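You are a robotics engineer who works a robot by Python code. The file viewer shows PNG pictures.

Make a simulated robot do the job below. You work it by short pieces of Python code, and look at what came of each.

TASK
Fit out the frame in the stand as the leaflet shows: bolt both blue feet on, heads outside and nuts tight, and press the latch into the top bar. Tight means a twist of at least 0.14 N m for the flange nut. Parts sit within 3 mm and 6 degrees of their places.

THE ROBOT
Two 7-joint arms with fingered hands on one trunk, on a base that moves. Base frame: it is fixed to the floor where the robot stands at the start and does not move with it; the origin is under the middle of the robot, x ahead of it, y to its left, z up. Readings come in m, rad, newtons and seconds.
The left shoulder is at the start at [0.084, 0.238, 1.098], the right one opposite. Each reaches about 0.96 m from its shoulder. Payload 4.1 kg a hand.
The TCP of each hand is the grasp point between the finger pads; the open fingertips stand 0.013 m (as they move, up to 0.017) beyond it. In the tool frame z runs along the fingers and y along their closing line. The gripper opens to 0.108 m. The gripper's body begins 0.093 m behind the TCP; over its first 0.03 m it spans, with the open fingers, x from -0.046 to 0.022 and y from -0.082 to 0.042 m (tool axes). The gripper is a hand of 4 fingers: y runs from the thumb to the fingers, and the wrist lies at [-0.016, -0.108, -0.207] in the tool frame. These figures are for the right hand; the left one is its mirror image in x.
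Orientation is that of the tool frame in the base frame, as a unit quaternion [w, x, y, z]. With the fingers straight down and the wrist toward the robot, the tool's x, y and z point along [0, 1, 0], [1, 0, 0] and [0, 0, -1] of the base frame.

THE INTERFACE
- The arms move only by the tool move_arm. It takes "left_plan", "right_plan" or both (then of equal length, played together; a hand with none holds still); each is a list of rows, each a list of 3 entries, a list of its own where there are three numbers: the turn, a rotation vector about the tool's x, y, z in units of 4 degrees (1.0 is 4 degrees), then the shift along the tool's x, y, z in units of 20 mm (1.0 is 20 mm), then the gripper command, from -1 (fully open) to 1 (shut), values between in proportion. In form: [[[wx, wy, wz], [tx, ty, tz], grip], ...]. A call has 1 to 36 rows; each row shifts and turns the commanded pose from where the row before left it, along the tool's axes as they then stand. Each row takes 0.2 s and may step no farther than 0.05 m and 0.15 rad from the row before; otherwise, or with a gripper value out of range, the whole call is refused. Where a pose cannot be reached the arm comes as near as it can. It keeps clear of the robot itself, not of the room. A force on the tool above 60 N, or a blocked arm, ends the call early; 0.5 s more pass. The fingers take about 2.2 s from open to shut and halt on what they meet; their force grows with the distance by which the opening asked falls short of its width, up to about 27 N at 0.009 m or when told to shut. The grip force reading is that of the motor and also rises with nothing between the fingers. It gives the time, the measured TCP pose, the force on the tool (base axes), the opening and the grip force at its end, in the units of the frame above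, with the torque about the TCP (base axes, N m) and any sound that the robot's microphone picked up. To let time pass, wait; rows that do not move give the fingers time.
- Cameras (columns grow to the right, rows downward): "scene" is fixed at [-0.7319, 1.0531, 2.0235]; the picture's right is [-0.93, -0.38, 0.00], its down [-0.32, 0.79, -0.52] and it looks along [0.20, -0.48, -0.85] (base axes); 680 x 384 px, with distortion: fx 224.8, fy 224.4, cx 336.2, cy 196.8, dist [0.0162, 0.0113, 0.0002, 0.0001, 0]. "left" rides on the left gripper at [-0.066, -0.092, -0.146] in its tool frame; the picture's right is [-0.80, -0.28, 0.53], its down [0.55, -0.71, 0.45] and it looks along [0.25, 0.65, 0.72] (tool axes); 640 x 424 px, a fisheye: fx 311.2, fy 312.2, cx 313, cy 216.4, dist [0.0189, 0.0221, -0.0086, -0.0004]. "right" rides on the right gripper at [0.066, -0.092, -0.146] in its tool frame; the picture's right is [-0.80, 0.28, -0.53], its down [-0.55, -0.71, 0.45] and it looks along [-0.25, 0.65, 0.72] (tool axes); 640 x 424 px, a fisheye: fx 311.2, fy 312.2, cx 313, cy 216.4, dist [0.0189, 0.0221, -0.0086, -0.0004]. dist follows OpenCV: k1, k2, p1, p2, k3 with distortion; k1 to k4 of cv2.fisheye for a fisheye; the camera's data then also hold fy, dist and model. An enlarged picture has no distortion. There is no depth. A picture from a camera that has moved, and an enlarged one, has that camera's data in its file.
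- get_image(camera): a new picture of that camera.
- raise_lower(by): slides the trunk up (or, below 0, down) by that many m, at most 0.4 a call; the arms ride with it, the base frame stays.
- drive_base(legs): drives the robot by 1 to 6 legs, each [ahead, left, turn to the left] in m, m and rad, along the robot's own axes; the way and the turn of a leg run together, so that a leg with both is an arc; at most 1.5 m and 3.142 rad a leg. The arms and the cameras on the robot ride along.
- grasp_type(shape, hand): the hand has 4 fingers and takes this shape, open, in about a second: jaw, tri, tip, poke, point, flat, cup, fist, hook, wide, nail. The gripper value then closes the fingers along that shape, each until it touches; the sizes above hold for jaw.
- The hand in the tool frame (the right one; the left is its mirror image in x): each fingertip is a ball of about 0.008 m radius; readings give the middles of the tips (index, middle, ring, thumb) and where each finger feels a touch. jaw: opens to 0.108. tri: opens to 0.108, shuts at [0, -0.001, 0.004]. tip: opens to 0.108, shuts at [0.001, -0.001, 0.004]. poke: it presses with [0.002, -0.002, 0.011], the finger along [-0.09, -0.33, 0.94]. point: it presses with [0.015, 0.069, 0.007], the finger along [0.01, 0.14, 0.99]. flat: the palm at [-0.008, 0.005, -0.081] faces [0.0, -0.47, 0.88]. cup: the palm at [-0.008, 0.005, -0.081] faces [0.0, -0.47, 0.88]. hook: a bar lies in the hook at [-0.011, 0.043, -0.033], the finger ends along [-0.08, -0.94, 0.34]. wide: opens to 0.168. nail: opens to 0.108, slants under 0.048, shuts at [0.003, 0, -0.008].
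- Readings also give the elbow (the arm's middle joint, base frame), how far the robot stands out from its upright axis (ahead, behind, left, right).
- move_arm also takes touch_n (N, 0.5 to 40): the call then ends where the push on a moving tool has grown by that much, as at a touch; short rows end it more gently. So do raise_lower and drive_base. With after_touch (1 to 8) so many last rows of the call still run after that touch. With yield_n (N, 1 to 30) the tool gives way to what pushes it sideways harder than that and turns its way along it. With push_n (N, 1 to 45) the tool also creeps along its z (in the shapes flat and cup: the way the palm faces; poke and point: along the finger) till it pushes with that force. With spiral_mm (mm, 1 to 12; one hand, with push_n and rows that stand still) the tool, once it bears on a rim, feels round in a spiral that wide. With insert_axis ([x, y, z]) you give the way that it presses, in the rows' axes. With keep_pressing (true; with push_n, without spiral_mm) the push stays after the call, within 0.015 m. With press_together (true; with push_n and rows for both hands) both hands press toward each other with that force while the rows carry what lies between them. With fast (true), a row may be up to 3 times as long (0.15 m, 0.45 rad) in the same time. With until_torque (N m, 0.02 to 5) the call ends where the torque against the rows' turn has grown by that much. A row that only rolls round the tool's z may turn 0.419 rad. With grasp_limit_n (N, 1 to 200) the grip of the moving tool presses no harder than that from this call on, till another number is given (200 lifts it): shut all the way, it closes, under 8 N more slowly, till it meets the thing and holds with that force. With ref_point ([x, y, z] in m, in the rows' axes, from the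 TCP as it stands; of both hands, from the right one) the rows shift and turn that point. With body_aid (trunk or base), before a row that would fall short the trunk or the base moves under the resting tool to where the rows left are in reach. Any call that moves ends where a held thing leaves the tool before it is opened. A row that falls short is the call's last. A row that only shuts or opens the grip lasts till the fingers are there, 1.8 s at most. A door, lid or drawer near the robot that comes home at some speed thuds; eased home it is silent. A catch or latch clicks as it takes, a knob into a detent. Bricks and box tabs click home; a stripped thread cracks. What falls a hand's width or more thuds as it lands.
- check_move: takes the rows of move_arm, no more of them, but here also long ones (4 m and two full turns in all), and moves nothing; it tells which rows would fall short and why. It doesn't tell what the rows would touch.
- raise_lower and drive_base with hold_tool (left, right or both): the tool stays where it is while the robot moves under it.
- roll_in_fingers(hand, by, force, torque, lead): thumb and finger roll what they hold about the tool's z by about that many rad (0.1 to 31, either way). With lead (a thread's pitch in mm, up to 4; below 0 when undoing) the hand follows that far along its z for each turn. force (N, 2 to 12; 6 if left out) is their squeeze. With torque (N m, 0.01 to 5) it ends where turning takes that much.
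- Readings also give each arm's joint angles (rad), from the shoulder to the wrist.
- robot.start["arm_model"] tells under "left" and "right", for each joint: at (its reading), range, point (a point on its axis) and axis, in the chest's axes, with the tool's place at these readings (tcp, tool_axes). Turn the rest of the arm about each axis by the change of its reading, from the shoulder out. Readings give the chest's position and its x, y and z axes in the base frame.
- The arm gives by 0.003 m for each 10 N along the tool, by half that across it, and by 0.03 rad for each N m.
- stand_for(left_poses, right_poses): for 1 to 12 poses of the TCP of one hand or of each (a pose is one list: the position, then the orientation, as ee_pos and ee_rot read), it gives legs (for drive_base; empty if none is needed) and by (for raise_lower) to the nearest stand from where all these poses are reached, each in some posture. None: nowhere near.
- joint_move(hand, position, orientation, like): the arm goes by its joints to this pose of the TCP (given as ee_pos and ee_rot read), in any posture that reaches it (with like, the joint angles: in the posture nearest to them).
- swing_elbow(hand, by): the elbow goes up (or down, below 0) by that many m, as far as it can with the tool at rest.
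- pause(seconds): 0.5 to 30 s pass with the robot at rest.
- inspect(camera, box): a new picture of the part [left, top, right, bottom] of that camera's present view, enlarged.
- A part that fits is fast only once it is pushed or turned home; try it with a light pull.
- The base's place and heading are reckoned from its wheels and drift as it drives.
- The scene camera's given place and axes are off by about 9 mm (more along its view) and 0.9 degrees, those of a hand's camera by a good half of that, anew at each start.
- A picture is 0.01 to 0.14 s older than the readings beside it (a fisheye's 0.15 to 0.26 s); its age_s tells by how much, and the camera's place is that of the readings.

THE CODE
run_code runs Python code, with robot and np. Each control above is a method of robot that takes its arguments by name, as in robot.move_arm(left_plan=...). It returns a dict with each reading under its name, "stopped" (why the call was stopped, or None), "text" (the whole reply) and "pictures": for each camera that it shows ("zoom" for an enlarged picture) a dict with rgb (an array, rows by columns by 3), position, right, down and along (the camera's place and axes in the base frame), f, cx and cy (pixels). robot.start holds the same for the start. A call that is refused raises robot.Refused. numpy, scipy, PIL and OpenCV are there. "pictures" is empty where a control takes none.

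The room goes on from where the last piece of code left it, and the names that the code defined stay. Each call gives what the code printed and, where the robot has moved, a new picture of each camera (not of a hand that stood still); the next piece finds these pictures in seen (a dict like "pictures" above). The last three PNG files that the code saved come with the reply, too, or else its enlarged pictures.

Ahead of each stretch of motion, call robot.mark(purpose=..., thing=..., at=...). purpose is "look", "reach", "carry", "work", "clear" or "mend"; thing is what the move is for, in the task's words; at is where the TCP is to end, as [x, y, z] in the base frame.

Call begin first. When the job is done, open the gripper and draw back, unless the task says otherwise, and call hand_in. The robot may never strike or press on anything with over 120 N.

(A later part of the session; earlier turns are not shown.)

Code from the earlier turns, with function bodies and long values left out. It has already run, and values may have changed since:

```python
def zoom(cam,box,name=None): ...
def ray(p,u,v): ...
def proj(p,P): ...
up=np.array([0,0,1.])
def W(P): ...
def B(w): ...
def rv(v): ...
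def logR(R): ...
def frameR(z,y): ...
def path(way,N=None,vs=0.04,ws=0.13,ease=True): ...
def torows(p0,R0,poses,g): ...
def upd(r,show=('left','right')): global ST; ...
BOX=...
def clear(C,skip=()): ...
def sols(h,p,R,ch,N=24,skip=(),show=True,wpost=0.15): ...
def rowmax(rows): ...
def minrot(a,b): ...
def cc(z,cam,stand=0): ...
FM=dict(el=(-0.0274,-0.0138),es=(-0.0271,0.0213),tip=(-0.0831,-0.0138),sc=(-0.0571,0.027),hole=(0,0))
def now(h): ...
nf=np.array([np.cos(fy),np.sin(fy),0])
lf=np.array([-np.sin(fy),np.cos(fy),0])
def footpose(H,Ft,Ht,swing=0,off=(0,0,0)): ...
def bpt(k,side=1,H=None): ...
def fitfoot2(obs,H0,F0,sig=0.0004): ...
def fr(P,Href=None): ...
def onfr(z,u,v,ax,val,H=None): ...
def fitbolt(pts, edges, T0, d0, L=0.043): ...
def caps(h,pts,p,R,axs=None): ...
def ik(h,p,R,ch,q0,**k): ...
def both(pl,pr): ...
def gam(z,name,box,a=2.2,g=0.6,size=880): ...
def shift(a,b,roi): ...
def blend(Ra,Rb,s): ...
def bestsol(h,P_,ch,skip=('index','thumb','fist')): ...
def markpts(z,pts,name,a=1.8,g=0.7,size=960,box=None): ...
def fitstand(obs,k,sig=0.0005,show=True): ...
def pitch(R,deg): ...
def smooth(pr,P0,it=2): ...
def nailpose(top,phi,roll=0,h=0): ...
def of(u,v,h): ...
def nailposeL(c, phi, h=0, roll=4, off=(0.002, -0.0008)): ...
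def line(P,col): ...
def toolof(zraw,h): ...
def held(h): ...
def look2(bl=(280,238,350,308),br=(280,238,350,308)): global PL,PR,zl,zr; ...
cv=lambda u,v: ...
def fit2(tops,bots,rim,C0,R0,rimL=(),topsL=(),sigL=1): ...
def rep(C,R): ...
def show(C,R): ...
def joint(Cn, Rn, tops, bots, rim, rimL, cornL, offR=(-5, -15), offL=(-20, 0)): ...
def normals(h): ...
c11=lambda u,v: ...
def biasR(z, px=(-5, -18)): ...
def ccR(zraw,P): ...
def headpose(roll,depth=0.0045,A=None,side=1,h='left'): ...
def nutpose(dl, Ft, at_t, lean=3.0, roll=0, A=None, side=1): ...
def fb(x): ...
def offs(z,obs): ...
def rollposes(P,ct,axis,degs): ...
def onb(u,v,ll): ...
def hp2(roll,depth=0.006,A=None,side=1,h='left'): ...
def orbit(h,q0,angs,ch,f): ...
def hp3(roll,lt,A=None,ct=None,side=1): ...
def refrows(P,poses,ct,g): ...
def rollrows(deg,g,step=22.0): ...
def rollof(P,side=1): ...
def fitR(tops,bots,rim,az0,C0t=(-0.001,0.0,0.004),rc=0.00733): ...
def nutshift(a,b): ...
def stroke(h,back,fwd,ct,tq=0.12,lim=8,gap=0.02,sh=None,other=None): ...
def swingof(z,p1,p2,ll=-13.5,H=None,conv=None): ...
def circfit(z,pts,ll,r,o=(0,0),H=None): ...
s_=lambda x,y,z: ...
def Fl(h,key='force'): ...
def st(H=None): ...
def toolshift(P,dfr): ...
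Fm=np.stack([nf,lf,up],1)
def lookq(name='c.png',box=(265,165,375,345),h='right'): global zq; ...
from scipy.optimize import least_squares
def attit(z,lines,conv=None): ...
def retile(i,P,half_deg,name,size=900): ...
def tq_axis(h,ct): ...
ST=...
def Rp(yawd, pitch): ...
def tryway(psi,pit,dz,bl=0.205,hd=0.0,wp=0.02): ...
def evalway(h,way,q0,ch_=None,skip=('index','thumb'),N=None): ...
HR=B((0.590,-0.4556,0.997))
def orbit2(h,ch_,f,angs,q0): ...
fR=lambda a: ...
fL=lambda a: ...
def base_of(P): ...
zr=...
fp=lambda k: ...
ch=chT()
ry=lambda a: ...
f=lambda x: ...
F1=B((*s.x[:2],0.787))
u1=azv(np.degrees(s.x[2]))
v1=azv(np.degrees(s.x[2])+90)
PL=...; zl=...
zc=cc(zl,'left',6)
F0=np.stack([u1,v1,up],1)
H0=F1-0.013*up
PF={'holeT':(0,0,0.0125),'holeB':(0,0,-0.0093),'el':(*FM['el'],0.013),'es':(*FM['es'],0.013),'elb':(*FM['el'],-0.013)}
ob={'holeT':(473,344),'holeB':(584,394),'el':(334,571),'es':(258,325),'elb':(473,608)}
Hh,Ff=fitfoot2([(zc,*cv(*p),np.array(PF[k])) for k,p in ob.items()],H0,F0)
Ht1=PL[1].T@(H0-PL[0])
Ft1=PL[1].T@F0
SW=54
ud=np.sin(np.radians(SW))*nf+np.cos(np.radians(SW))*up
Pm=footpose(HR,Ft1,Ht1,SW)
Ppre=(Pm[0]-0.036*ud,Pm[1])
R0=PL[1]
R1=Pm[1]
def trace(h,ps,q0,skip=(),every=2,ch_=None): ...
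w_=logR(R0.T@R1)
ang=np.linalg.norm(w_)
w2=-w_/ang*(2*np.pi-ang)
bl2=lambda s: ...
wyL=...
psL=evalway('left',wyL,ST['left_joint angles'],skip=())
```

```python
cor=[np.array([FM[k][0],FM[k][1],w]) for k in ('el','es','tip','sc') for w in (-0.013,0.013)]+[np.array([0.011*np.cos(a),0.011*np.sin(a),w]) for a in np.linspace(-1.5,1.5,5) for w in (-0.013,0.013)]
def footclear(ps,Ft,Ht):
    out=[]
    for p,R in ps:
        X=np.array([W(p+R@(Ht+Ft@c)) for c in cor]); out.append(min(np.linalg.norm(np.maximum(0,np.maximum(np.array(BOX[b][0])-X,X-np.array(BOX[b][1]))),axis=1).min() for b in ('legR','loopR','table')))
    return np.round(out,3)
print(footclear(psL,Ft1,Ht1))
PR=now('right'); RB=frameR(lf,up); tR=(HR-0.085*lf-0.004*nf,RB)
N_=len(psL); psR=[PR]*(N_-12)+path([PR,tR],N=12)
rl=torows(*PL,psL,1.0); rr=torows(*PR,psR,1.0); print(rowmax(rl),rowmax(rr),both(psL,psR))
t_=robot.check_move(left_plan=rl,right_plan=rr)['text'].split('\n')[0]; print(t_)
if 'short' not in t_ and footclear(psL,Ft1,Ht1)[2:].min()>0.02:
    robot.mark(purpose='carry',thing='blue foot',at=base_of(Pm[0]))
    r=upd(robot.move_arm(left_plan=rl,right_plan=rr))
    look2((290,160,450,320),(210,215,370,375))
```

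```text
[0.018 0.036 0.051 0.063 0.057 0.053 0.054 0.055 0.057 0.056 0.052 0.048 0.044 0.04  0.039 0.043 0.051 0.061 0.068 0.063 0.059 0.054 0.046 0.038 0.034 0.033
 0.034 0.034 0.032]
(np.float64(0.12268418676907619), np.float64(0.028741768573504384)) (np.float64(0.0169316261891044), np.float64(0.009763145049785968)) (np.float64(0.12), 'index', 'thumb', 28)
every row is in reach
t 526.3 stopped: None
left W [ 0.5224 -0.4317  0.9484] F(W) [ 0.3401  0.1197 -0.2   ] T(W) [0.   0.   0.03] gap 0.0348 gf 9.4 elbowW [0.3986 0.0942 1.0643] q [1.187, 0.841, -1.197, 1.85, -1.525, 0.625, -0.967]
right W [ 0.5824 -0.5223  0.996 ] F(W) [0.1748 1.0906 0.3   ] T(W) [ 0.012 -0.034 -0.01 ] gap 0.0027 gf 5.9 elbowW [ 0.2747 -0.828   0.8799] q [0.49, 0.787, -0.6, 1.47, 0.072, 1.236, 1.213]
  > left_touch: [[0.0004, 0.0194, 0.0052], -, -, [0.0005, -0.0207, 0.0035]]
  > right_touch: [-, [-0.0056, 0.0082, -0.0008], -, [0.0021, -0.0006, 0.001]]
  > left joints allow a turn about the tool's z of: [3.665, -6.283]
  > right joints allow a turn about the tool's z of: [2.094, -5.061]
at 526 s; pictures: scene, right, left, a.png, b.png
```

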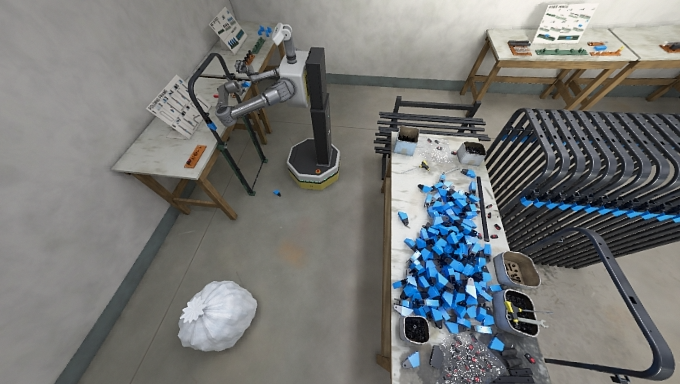

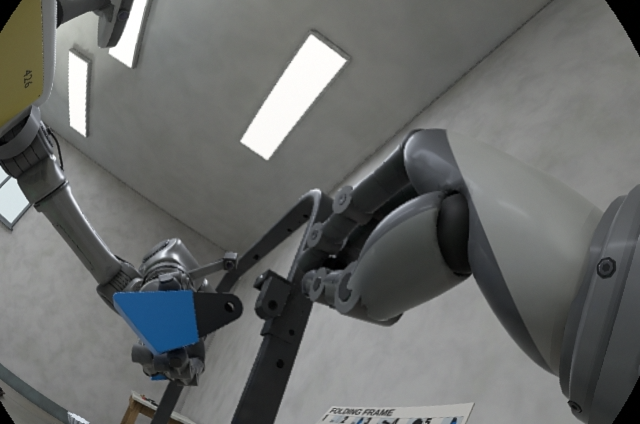

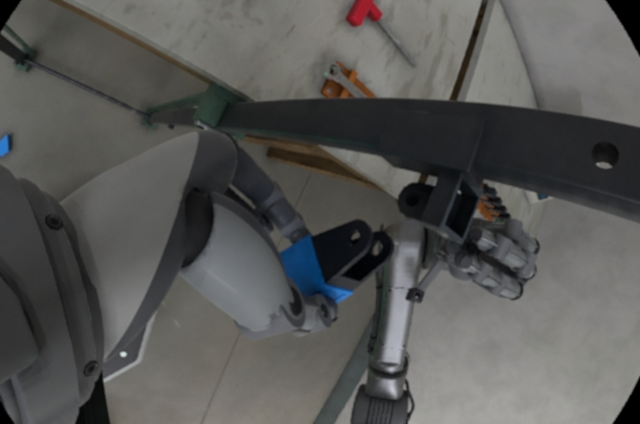

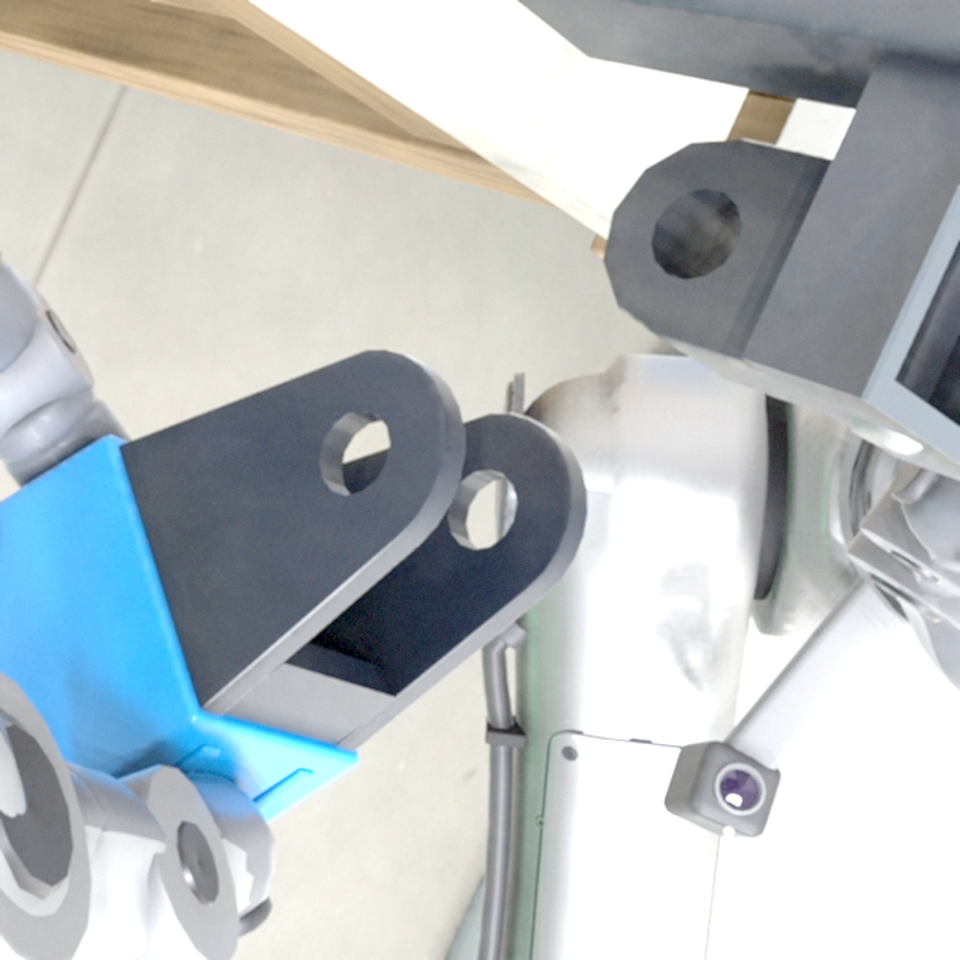

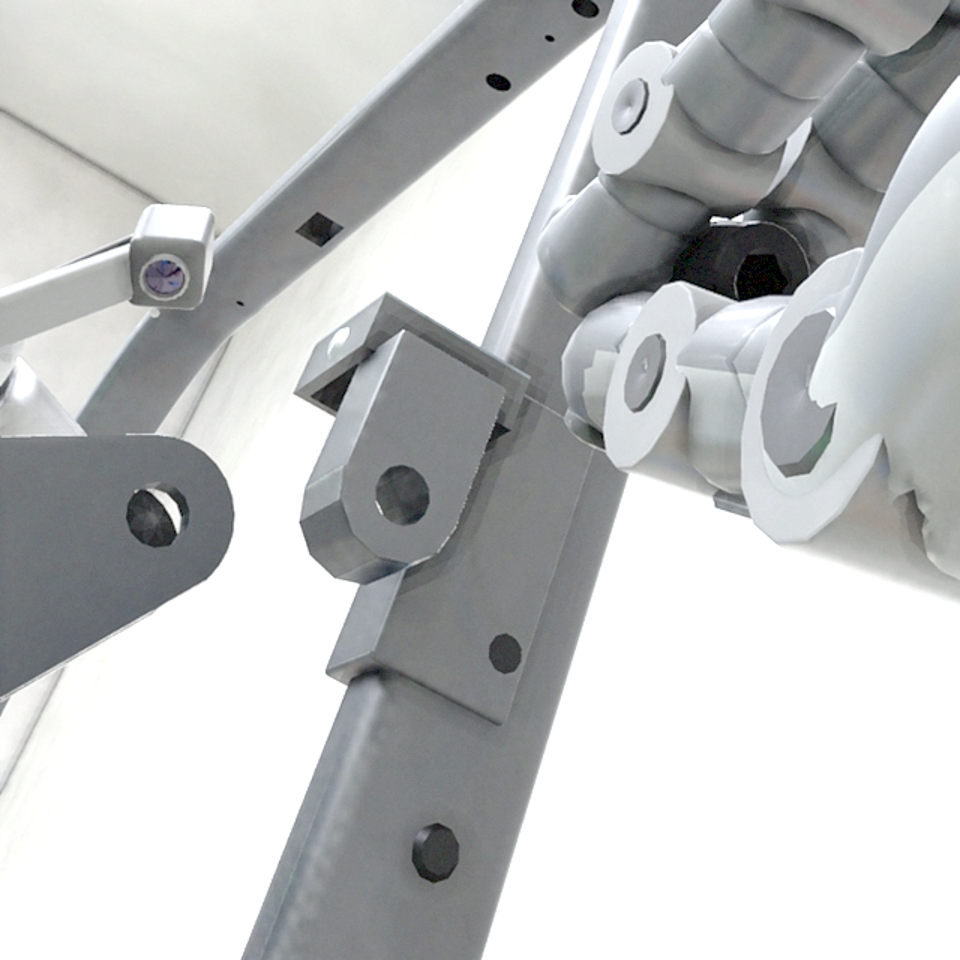

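```python
zlF,zrF=zl,zr
zl2=zoom('left',(430,215,510,295)); gam(zl2,'a.png',[0,0,640,640],a=2.5,g=0.55,size=960)
zr2=zoom('right',(285,235,365,315)); gam(zr2,'b.png',[0,0,640,640],a=2.5,g=0.55,size=960)
print((np.array(ST['right_fingertips'])*1000).round(1))
```

```text
[[  9.6   3.9   3.6]
 [ -9.6   5.2   2.4]
 [-27.5  -3.4 -70.9]
 [  1.5  -6.    1.5]]
at 526 s; pictures: a.png, b.png
```

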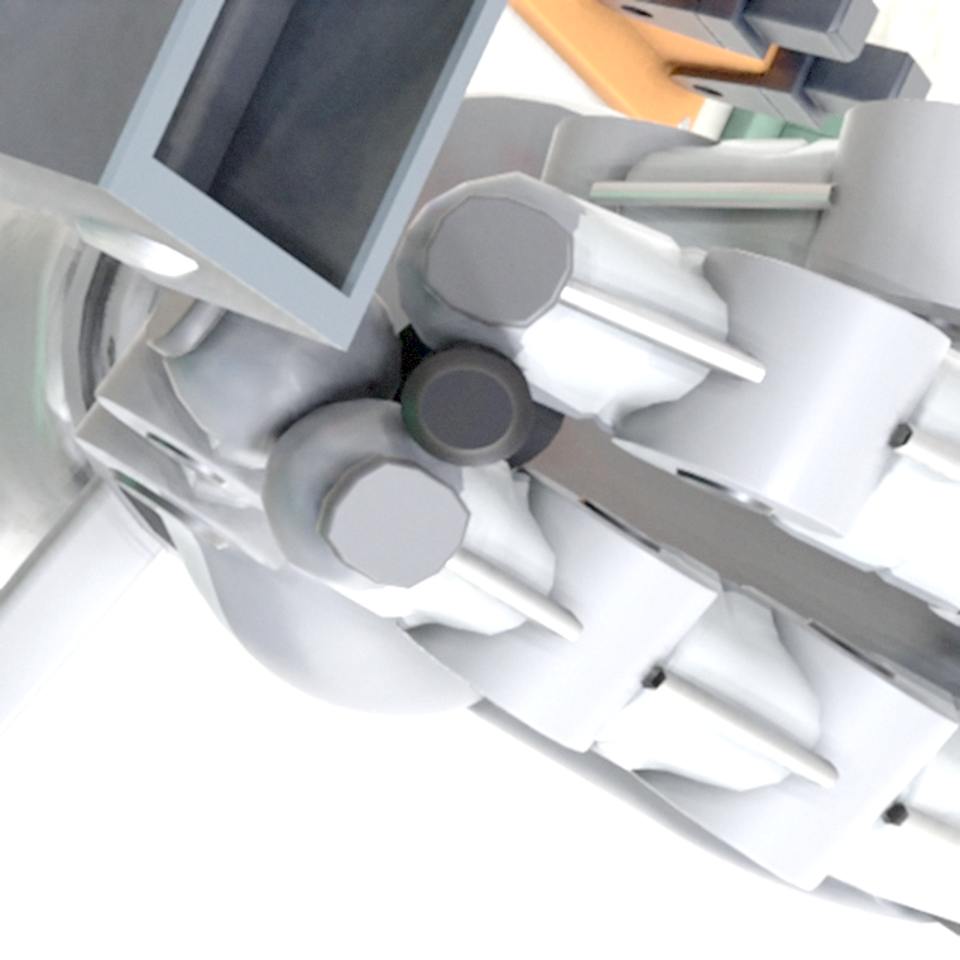

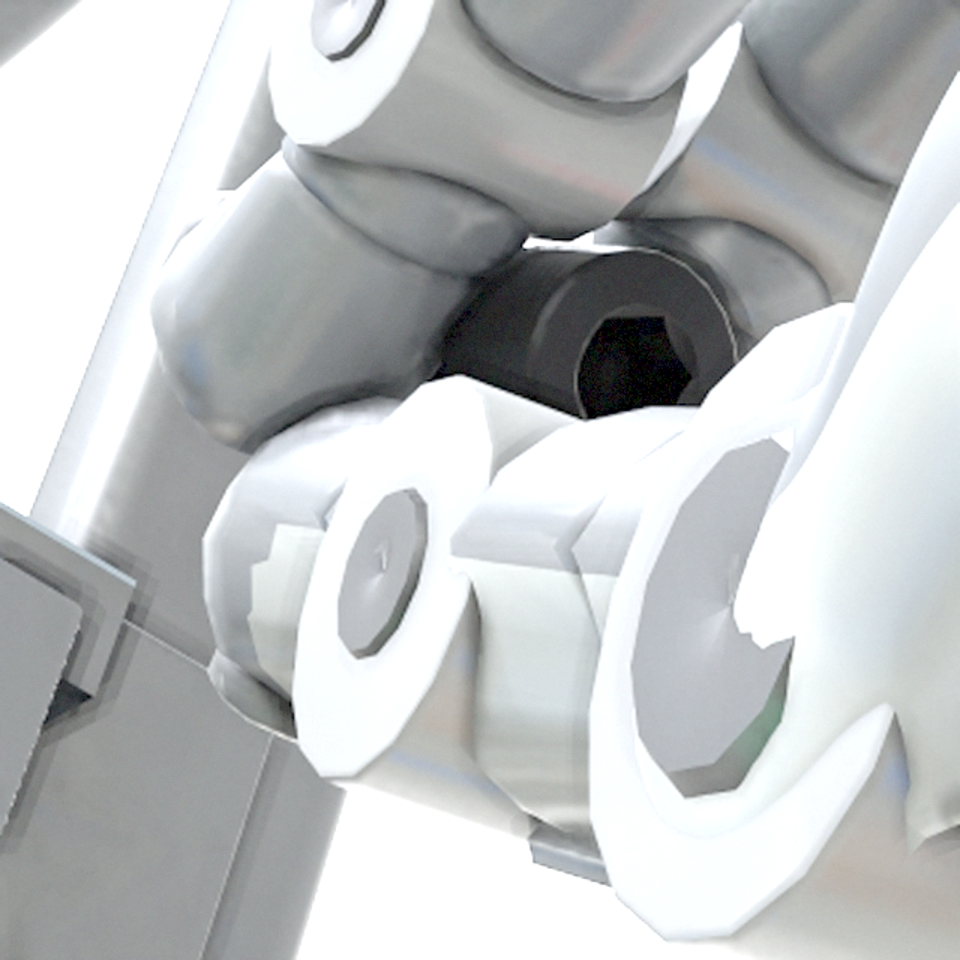

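```python
cL=cc(zl2,'left',6); cR_=ccR(zr2,PR)
oT,dT=ray(cL,*cv(467,406)); oH,dH=ray(cR_,*cv(636,366))
aT=np.arccos(ray(cL,*cv(403,406))[1]@ray(cL,*cv(531,406))[1]); print('tip dist by size',0.008/aT)
tl=lambda X:(PR[1].T@(X-PR[0])*1000).round(1)
for s_h in np.arange(0.166,0.184,0.003):
    Hh_=oH+dH*s_h; b_=(oT-Hh_)@dT; c_=(oT-Hh_)@(oT-Hh_)-0.0402**2; disc=b_*b_-c_
    if disc>0:
        s_t=-b_-np.sqrt(disc); Tt=oT+dT*s_t; ax_=(Tt-Hh_)/0.0402
        print(round(s_h,3),round(s_t,4),'head',tl(Hh_),'tip',tl(Tt),'axis',(PR[1].T@ax_).round(2),'at z=2',tl(Hh_+ax_*(0.002-(PR[1].T@(Hh_-PR[0]))[2])/(PR[1].T@ax_)[2]))
print('view dir',(PR[1].T@-dT).round(2))
# where the left camera puts the right fingertips
for t in np.array(ST['right_fingertips'])[[0,1,3]]: print(((proj(cL,[PR[0]+PR[1]@t])[0]+0.5)*1.5-0.5).round(0),((proj(cR_,[PR[0]+PR[1]@t])[0]+0.5)*1.5-0.5).round(0))
```

```text
tip dist by size 0.22801322202686752
0.166 0.226 head [  3.9  -5.3 -22.9] tip [-0.2 10.7 13.7] axis [-0.1   0.4   0.91] at z=2 [1.1 5.5 2. ]
0.169 0.2232 head [  2.6  -3.7 -20.7] tip [ 0.  11.6 16.4] axis [-0.06  0.38  0.92] at z=2 [1.  5.7 2. ]
0.172 0.2205 head [  1.4  -2.1 -18.5] tip [ 0.3 12.6 18.9] axis [-0.03  0.37  0.93] at z=2 [0.8 5.9 2. ]
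0.175 0.2178 head [  0.2  -0.5 -16.3] tip [ 0.6 13.5 21.4] axis [0.01 0.35 0.94] at z=2 [0.4 6.3 2. ]
0.178 0.2152 head [ -1.1   1.1 -14. ] tip [ 0.8 14.4 23.9] axis [0.05 0.33 0.94] at z=2 [-0.3  6.7  2. ]
0.181 0.2127 head [ -2.3   2.7 -11.8] tip [ 1.1 15.2 26.2] axis [0.08 0.31 0.95] at z=2 [-1.1  7.3  2. ]
view dir [0.1  0.34 0.93]
[365. 522.] [289. 329.]
[495. 301.] [595. 481.]
[293. 384.] [384. 555.]
at 526 s; pictures: none, as the robot has not moved
```

```python
def lockcam(z,obs,side=-1,H=None,trans=False):
    """turn (and shift) the camera a little so that the bracket's points fit"""
    H=HR if H is None else H
    def mk(x):
        q=dict(z); Rm=rv(x[:3]); q['position']=z['position']+x[3:6]
        for k_ in ('right','down','along'): q[k_]=Rm@z[k_]
        return q
    def f(x):
        q=mk(x); r=[]
        for k,p in obs.items():
            o,d=ray(q,*cv(*p)); X=bpt(k,side,H)-o; r+=list((X-d*(X@d))/0.0003)
        return np.r_[r,x[:3]/0.006,x[3:]/0.002]
    s=least_squares(f,np.zeros(6),x_scale=1e-3,loss='soft_l1'); print('res',np.round(np.linalg.norm(s.fun[:-6].reshape(-1,3),axis=1)*0.3,2),'rot',np.degrees(s.x[:3]).round(2),'shift',(s.x[3:]@Fm*1000).round(1)); return mk(s.x)
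kL=lockcam(cc(zlF,'left',6),{'holei':(697,233),'bb':(744,357),'b':(864,396),'db':(878,57)})
kR=lockcam(ccR(zrF,PR),{'hole':(402,495),'a':(387,292),'kf':(403,330),'c':(530,378),'sh':(505,653),'lh':(435,852),'sbfi':(327,672),'bb':(294,393)})
PF['holeO']=(0,0,-0.0125)
obs=[(kL,*cv(*p),np.array(PF[k])) for k,p in {'holeT':(355,453),'holeB':(483,510),'el':(197,716),'es':(112,435),'elb':(358,759)}.items()]+[(kR,*cv(158,514),np.array(PF['holeO']))]
Hh,Ff=fitfoot2(obs,PL[0]+PL[1]@Ht1,PL[1]@Ft1)
print(fr(Hh,HR),fr(PL[0]+PL[1]@Ht1,HR),'w',(Fm.T@Ff[:,2]).round(3),'u',(Fm.T@Ff[:,0]).round(3))
```

```text
res [0.47 0.07 0.14 0.67] rot [ 0.    0.05 -0.15] shift [-0.2  1.3  1.8]
res [0.11 0.31 0.32 0.02 0.24 0.64 0.25 0.11] rot [-0.01  0.05  0.06] shift [1.8 1.1 1.2]
res mm [0.15 0.25 0.29 0.21 0.15 0.06]
[-30.7   3.5 -18.8] [-29.9   1.8 -20.7] w [ 0.007  1.    -0.011] u [0.823 0.    0.568]
at 526 s; pictures: none, as the robot has not moved
```

```python
def gofoot(P,Hh,Ff,dfr,N=2,sw=None):
    # pose of the left hand that puts the foot's hole at HR+dfr, square to the bracket
    Ft=P[1].T@Ff; Ht=P[1].T@(Hh-P[0]); u_=Fm.T@Ff[:,0]; sw=np.degrees(np.arctan2(u_[0],u_[2])) if sw is None else sw
    return footpose(HR,Ft,Ht,sw,np.array(dfr)/1000)
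Pa=gofoot(PL,Hh,Ff,(-19.5,0,-13)); Pb=gofoot(PL,Hh,Ff,(0,0,0))
ps=path([PL,Pa],N=3,ease=False)+path([Pa,Pb],N=5,ease=False)
r=upd(robot.move_arm(left_plan=torows(*PL,ps,1.0),touch_n=3),show=('left',)); print(Fl('left'))
look2((310,190,420,300),(225,240,335,350))
```

```text
t 528.6 stopped: None
left W [ 0.5544 -0.4339  0.9667] F(W) [ 1.2578 -0.7334  0.3   ] T(W) [-0.0266  0.0171 -0.01  ] gap 0.0348 gf 10.3 elbowW [0.4024 0.0832 1.0694] q [1.22, 0.817, -1.169, 1.759, -1.45, 0.679, -1.037]
  > left_touch: [[-0.0003, 0.0189, 0.0051], -, -, [0.0005, -0.0203, 0.0029]]
  > right_touch: [-, [-0.006, 0.0081, 0.0], -, [0.0017, -0.001, 0.0]]
  > left joints allow a turn about the tool's z of: [3.665, -6.283]
[ 1.24 -0.76  0.3 ]
at 529 s; pictures: scene, right, left, a.png, b.png
```

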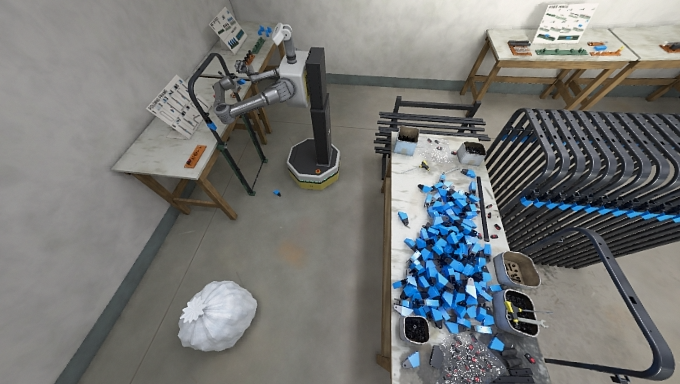

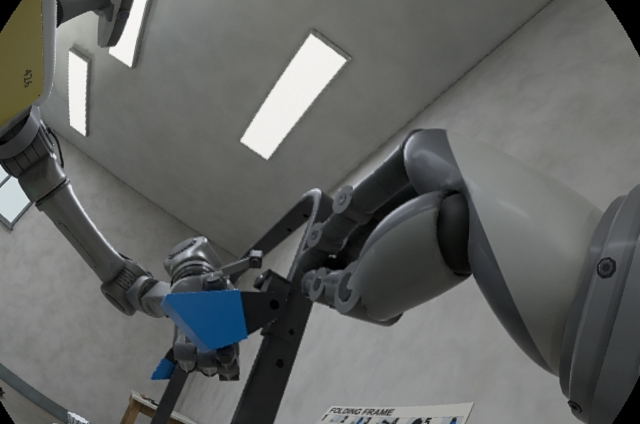

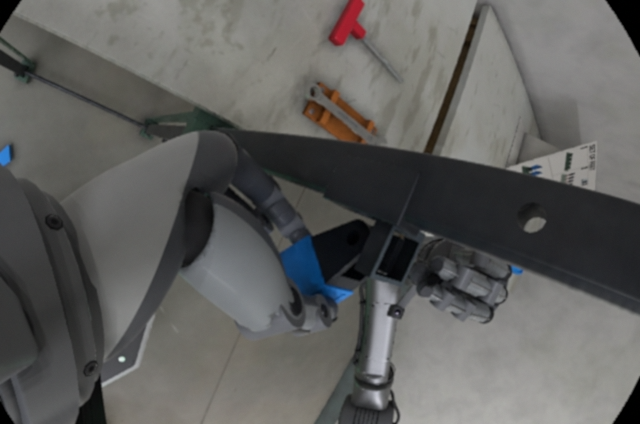

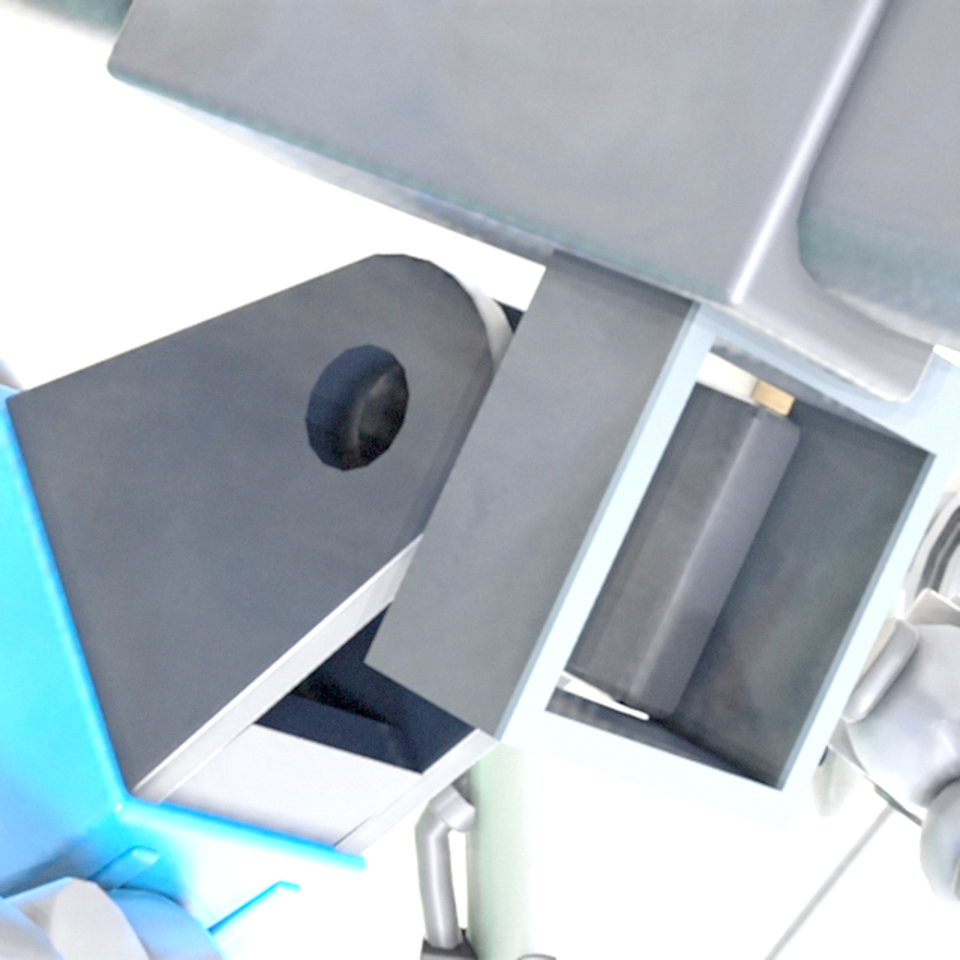

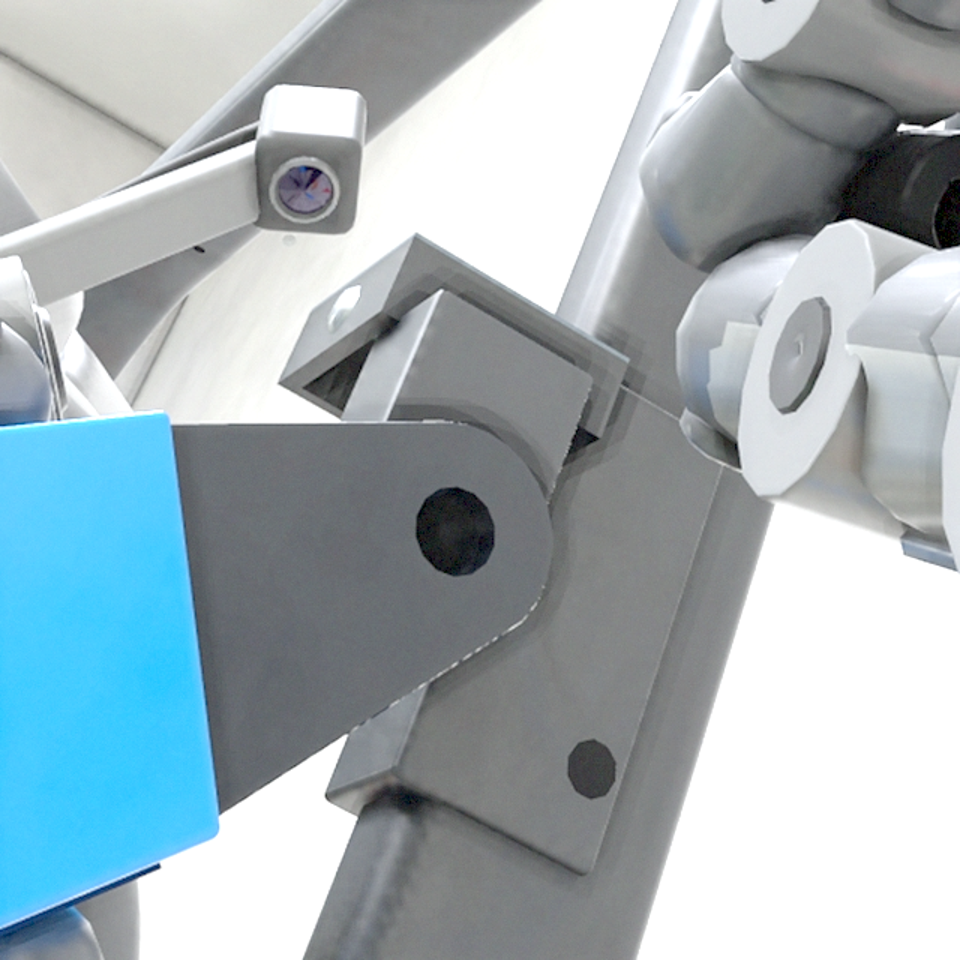

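```python
kL=lockcam(cc(zl,'left',6),{'bb':(366,662),'b':(499,738),'db':(553,251),'sbfi':(110,68),'stfi':(736,301)})
kR=lockcam(ccR(zr,PR),{'a':(417,235),'kf':(443,290),'c':(631,360),'sh':(592,769),'sbfi':(327,797),'bb':(278,383)})
PF['esb']=(*FM['es'],-0.013)
obs=[(kL,*cv(*p),np.array(PF[k])) for k,p in {'holeT':(357,408),'el':(122,805),'elb':(364,866)}.items()]+[(kR,*cv(*p),np.array(PF[k])) for k,p in {'holeO':(455,532),'elb':(165,412),'esb':(219,835)}.items()]
Hh,Ff=fitfoot2(obs,HR,Ff)
print(fr(Hh,HR),'w',(Fm.T@Ff[:,2]).round(3),'outer hole',fr(Hh-0.0125*Ff[:,2],HR),'inner',fr(Hh+0.0125*Ff[:,2],HR))
zl2=zoom('left',(390,225,470,305)); gam(zl2,'a.png',[0,0,640,640],a=2.5,g=0.55,size=960)
zr2=zoom('right',(285,235,365,315)); gam(zr2,'b.png',[0,0,640,640],a=2.5,g=0.55,size=960)
zr3=zoom('right',(262,286,292,316)); gam(zr3,'c.png',[0,0,640,640],a=5,g=0.5,size=700)
```

```text
res [0.21 0.14 0.66 0.18 0.2 ] rot [0.04 0.1  0.04] shift [-0.1  1.6  0.7]
res [0.2  0.16 0.2  0.15 0.01 0.07] rot [0.02 0.18 0.05] shift [1.2 1.6 1.1]
res mm [0.15 0.32 0.29 0.34 0.69 0.75]
[-0.1 -0.7 -1.4] w [0.    1.    0.002] outer hole [ -0.1 -13.2  -1.4] inner [-0.1 11.8 -1.4]
at 533 s; pictures: a.png, b.png, c.png
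```

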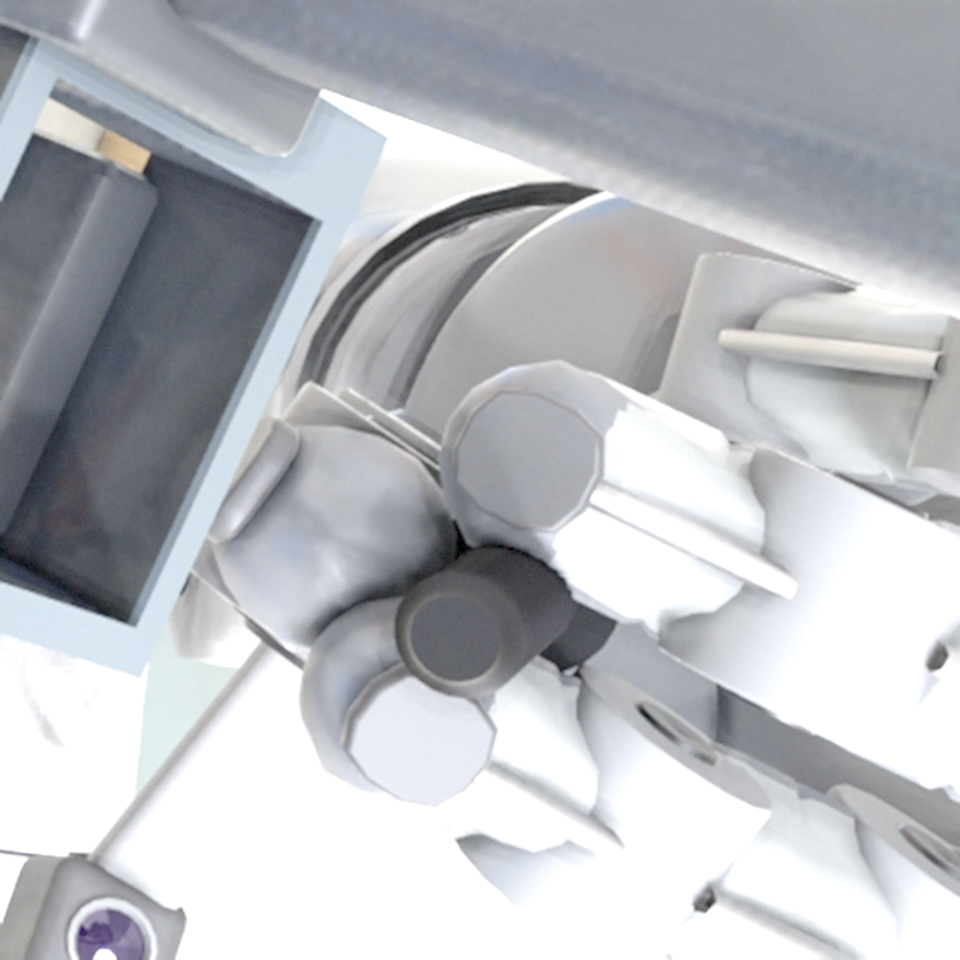

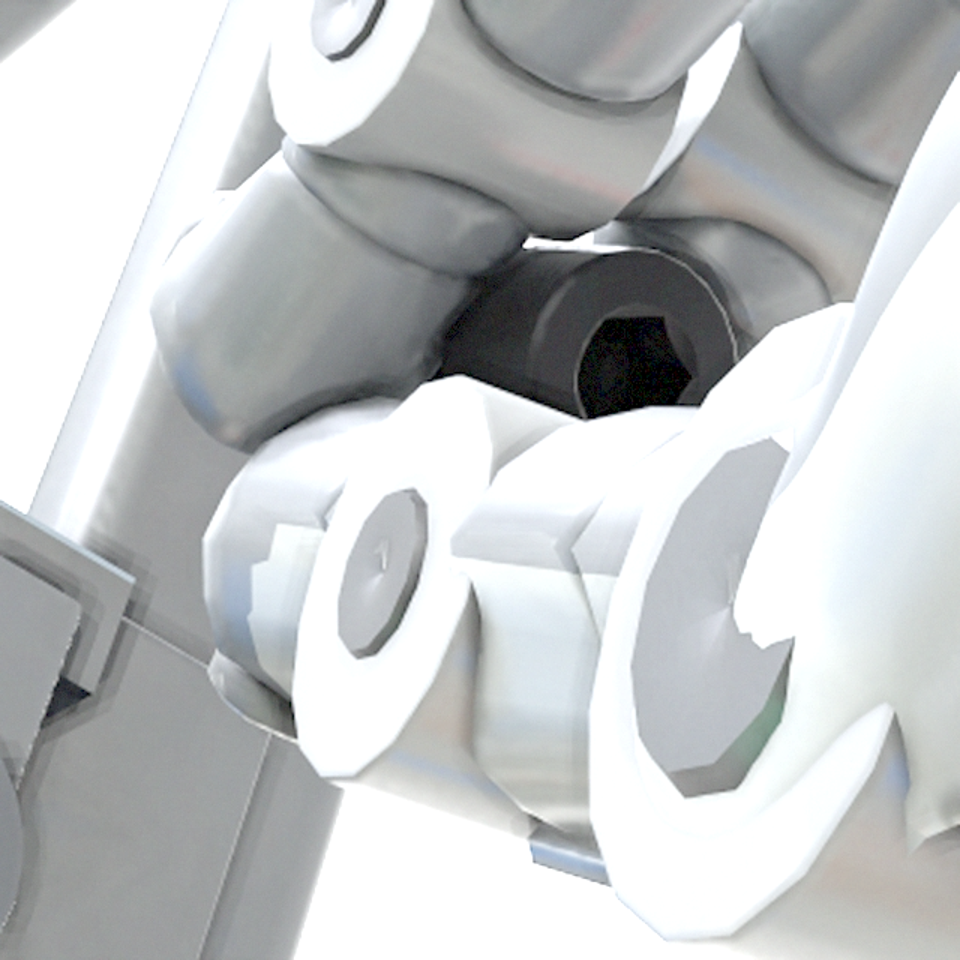

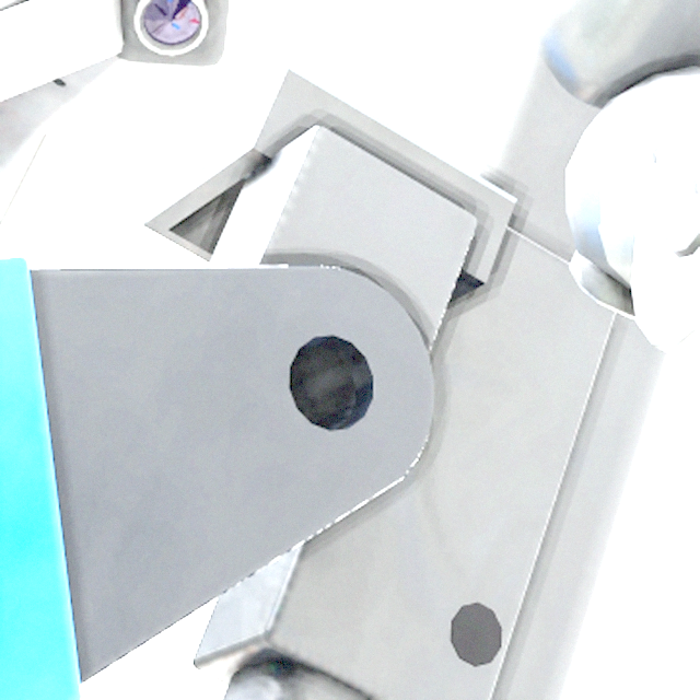

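```python
def like(z,k,z0):
    """give zoom z the correction that turned z0 into k"""
    M0=np.stack([z0[a] for a in ('right','down','along')],1); M1=np.stack([k[a] for a in ('right','down','along')],1); Rm=M1@M0.T
    q=dict(z); q['position']=z['position']+k['position']-z0['position']
    for a in ('right','down','along'): q[a]=Rm@z[a]
    return q
kL0=lockcam(cc(zlF,'left',6),{'holei':(697,233),'bb':(744,357),'b':(864,396),'db':(878,57)})
c1=like(cL,kL0,cc(zlF,'left',6)); c2=like(cc(zl2,'left',6),kL,cc(zl,'left',6)); c3=like(ccR(zr2,PR),kR,ccR(zr,PR))
T0=PR[0]+PR[1]@np.array([0.0007,0.014,0.0225]); d0=PR[1]@np.array([0.03,0.35,0.936])
pts=[(c1,*cv(467,406),0.0),(c2,*cv(455,637),0.0),(c3,*cv(636,366),0.0402)]
edges=[(c2,*cv(440,570),0.004),(c2,*cv(545,650),0.004),(c3,*cv(560,250),0.0063),(c3,*cv(480,386),0.0063)]
T_,d_,L_=fitbolt(pts,edges,T0,d0,L=0.0402)
print('tip',fr(T_,HR),'axis',(Fm.T@d_).round(3),'tool tip',(PR[1].T@(T_-PR[0])*1000).round(1),(PR[1].T@d_).round(3), 'TCP',fr(PR[0],HR))
```

```text
res [0.47 0.07 0.14 0.67] rot [ 0.    0.05 -0.15] shift [-0.2  1.3  1.8]
res [  3.    0.5   1.6  -3.2  -0.1  -1.1  -1.   -1.9   3.3  -0.   -3.7  -4.8 -11.6   0. ]
tip [ -6.6 -44.3  22.2] axis [-0.327  0.928  0.177] tool tip [ 2.1 22.6 40.7] [0.329 0.176 0.928] TCP [ -4.6 -85.1  -0.4]
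at 533 s; pictures: none, as the robot has not moved
```

```python
def tri2(rays):
    A=np.zeros((3,3)); b=np.zeros(3)
    for o,d in rays: M=np.eye(3)-np.outer(d,d); A+=M; b+=M@o
    X=np.linalg.solve(A,b); return X,[round(1000*np.linalg.norm((X-o)-d*((X-o)@d)),2) for o,d in rays]
r1=ray(c1,*cv(467,406)); r2=ray(c2,*cv(455,637)); X,res=tri2([r1,r2]); print(fr(X,HR),tl(X),res,np.degrees(np.arccos(r1[1]@r2[1])),np.linalg.norm(X-r1[0]),np.linalg.norm(X-r2[0]))
for nm,p1,p2 in (('nail mid',(498,260),(527,459)),('nail idx',(395,523),(420,734))):
    X_,res=tri2([ray(c1,*cv(*p1)),ray(c2,*cv(*p2))]); print(nm,tl(X_),res)
for s_t in (0.19,0.195,0.2,0.205,0.21,0.215): print(s_t,tl(r2[0]+s_t*r2[1]))
a2=np.arccos(ray(c2,*cv(397,632))[1]@ray(c2,*cv(520,642))[1]); print(0.008/a2)
```

```text
[ -6.2 -59.1  15.9] [ 1.7 16.3 26. ] [np.float64(0.25), np.float64(0.25)] 9.51567340545902 0.21467970309432044 0.21589670398027266
nail mid [-10.8   8.4  10.7] [np.float64(0.33), np.float64(0.33)]
nail idx [9.7 8.4 8. ] [np.float64(0.43), np.float64(0.43)]
0.19 [ 0.5 27.3 49.4]
0.195 [ 0.7 25.1 44.9]
0.2 [ 0.9 23.  40.4]
0.205 [ 1.1 20.8 35.9]
0.21 [ 1.3 18.7 31.3]
0.215 [ 1.5 16.5 26.8]
0.23801312486056875
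at 533 s; pictures: none, as the robot has not moved
```

```python
camM=lambda z:np.stack([z[a] for a in ('right','down','along')],1)
Xc=camM(kR).T@(X-kR['position']); dcam=camM(kR).T@(-r1[1])     # bolt in the right camera's own frame
dX=kR['position']-ccR(zr,PR)['position']; tipT=PR[1].T@(X-dX-PR[0]); axT=PR[1].T@(-r1[1]); print((tipT*1000).round(1),axT.round(3))
Rn=minrot(PR[1]@axT,lf)@PR[1]; tipnow=PR[0]+PR[1]@tipT; tipgo=tipnow+(HR-0.0195*lf-X)
psR=[(p-R@tipT,R) for p,R in path([(tipnow,PR[1]),(tipgo-0.012*lf,blend(PR[1],Rn,0.85)),(tipgo,Rn)],N=7)]
psL=path([PL,(PL[0]+0.0013*up+0.0002*lf,PL[1])],N=7)
rr=torows(*PR,psR,1.0); print(rowmax(rr),W(psR[-1][0]))
robot.mark(purpose='carry',thing='bolt',at=base_of(psR[-1][0]+0.018*lf))
r=upd(robot.move_arm(left_plan=torows(*PL,psL,1.0),right_plan=rr))
look2((310,190,420,300),(245,215,355,325))
```

```text
[ 2.9 15.2 24.3] [0.096 0.342 0.935]
(np.float64(0.060411626461138644), np.float64(0.008135904496590102)) [ 0.5887 -0.5049  0.99  ]
t 536.0 stopped: None
left W [ 0.5528 -0.4344  0.9687] F(W) [ 0.4883  0.7011 -0.1   ] T(W) [ 0.0243  0.0144 -0.02  ] gap 0.0348 gf 10.2 elbowW [0.4054 0.0815 1.0718] q [1.22, 0.819, -1.168, 1.759, -1.45, 0.681, -1.037]
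right W [ 0.5853 -0.4868  0.9896] F(W) [ 0.0741  0.2907 -0.9   ] T(W) [ 0.0023 -0.0315  0.    ] gap 0.0022 gf 4.1 elbowW [ 0.2775 -0.8636  0.9287] q [0.548, 0.937, -0.672, 1.625, -0.108, 0.944, 1.278]
  > left_touch: [[0.0001, 0.0186, 0.0049], -, -, [0.0006, -0.0205, 0.0027]]
  > right_touch: [-, [-0.0054, 0.0072, -0.0005], -, -]
  > left joints allow a turn about the tool's z of: [3.665, -6.283]
  > right joints allow a turn about the tool's z of: [4.363, -4.887]
at 537 s; pictures: scene, right, a.png, b.png
```

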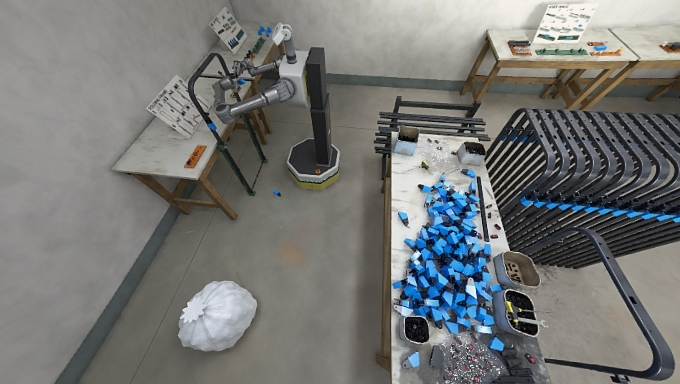

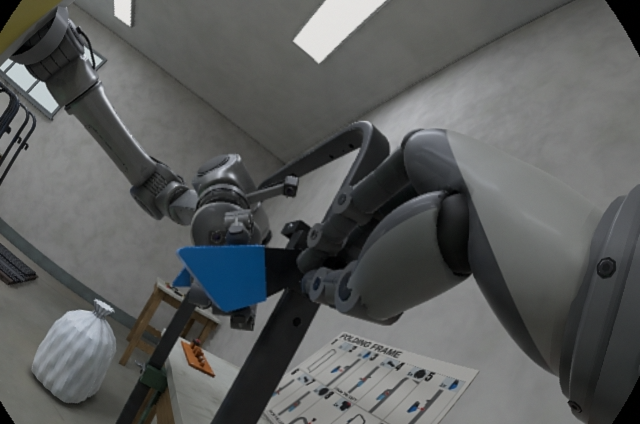

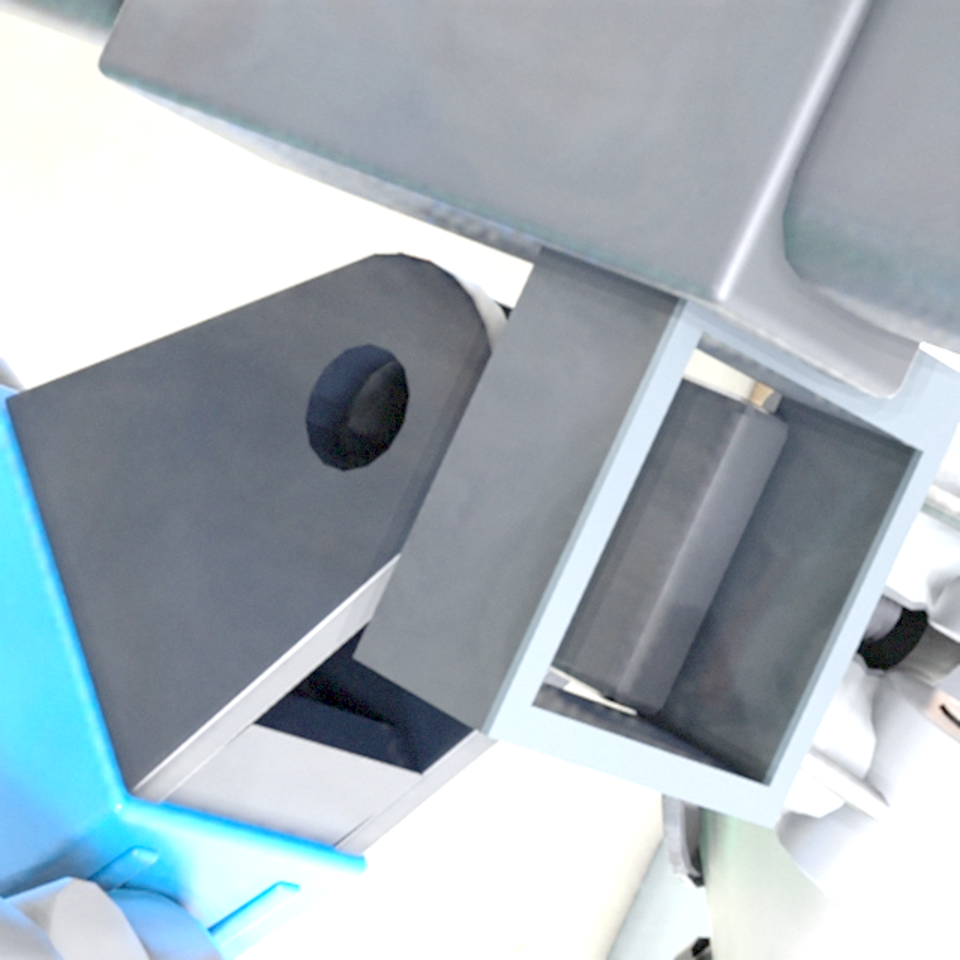

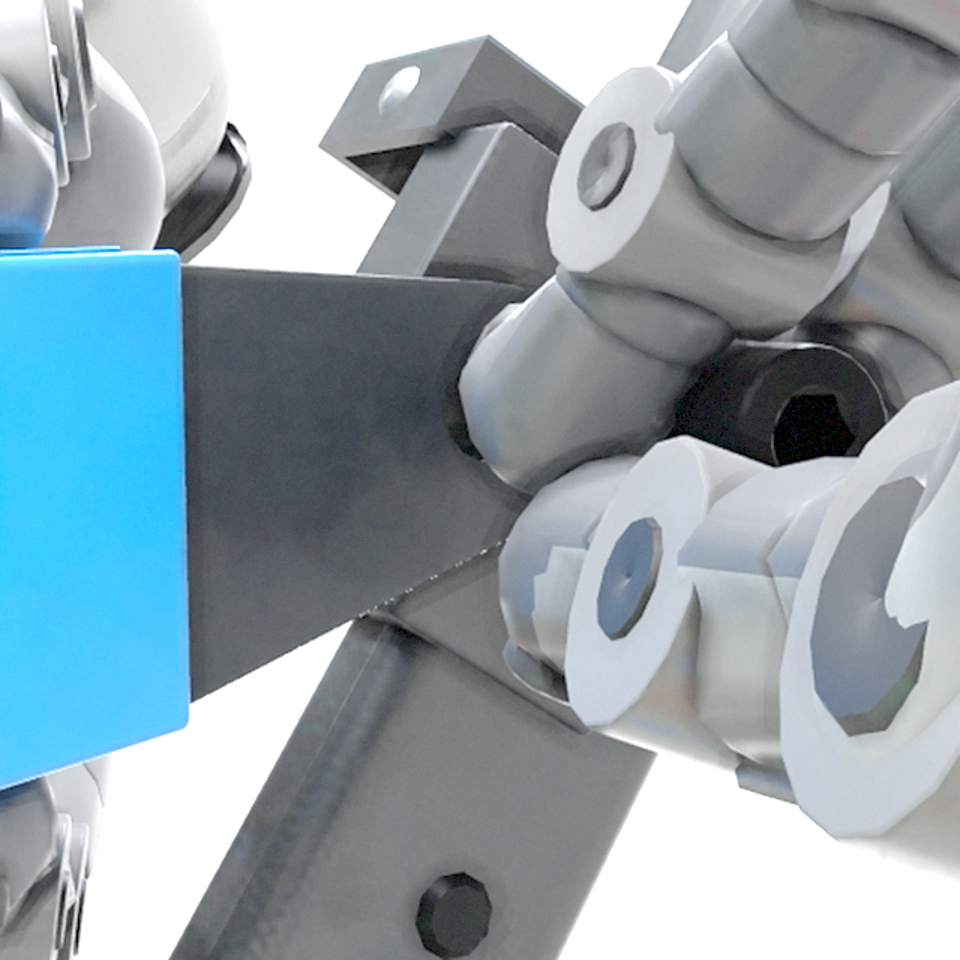

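```python
kR=lockcam(ccR(zr,PR),{'a':(488,36),'b':(366,66),'bb':(320,145),'ab':(443,133),'kf':(508,121),'lh':(454,915)})
Xn=kR['position']+camM(kR)@Xc; print('tip',fr(Xn,HR),'axis',(Fm.T@camM(kR)@dcam).round(3))
o,d=ray(kR,*cv(178,252)); print('el',onfr(kR,*cv(180,252),1,-13.5,HR).round(1),'expected',fr(Hh+0.0013*up+Ff@np.array(PF['elb']),HR))
print('es',onfr(kR,*cv(188,724),1,-13.5,HR).round(1),'expected',fr(Hh+0.0013*up+Ff@np.array(PF['esb']),HR))
zr4=zoom('right',(285,235,365,315)); gam(zr4,'b.png',[0,0,640,640],a=2.5,g=0.55,size=960)
print(shift(zr2,zr4,(370,170,490,260)),shift(zr2,zr4,(130,120,260,260)))
```

```text
res [0.49 0.23 0.15 0.88 0.37 0.22] rot [ 0.02 -0.08  0.03] shift [2.  2.1 1.3]
tip [  0.9 -18.7   0.2] axis [ 0.001  1.    -0.002]
el [-30.2 -13.5  -3.7] expected [-30.5 -13.7  -4.1]
es [-10.  -13.5 -33.9] expected [-10.6 -13.7 -33. ]
None None
at 540 s; pictures: b.png
```

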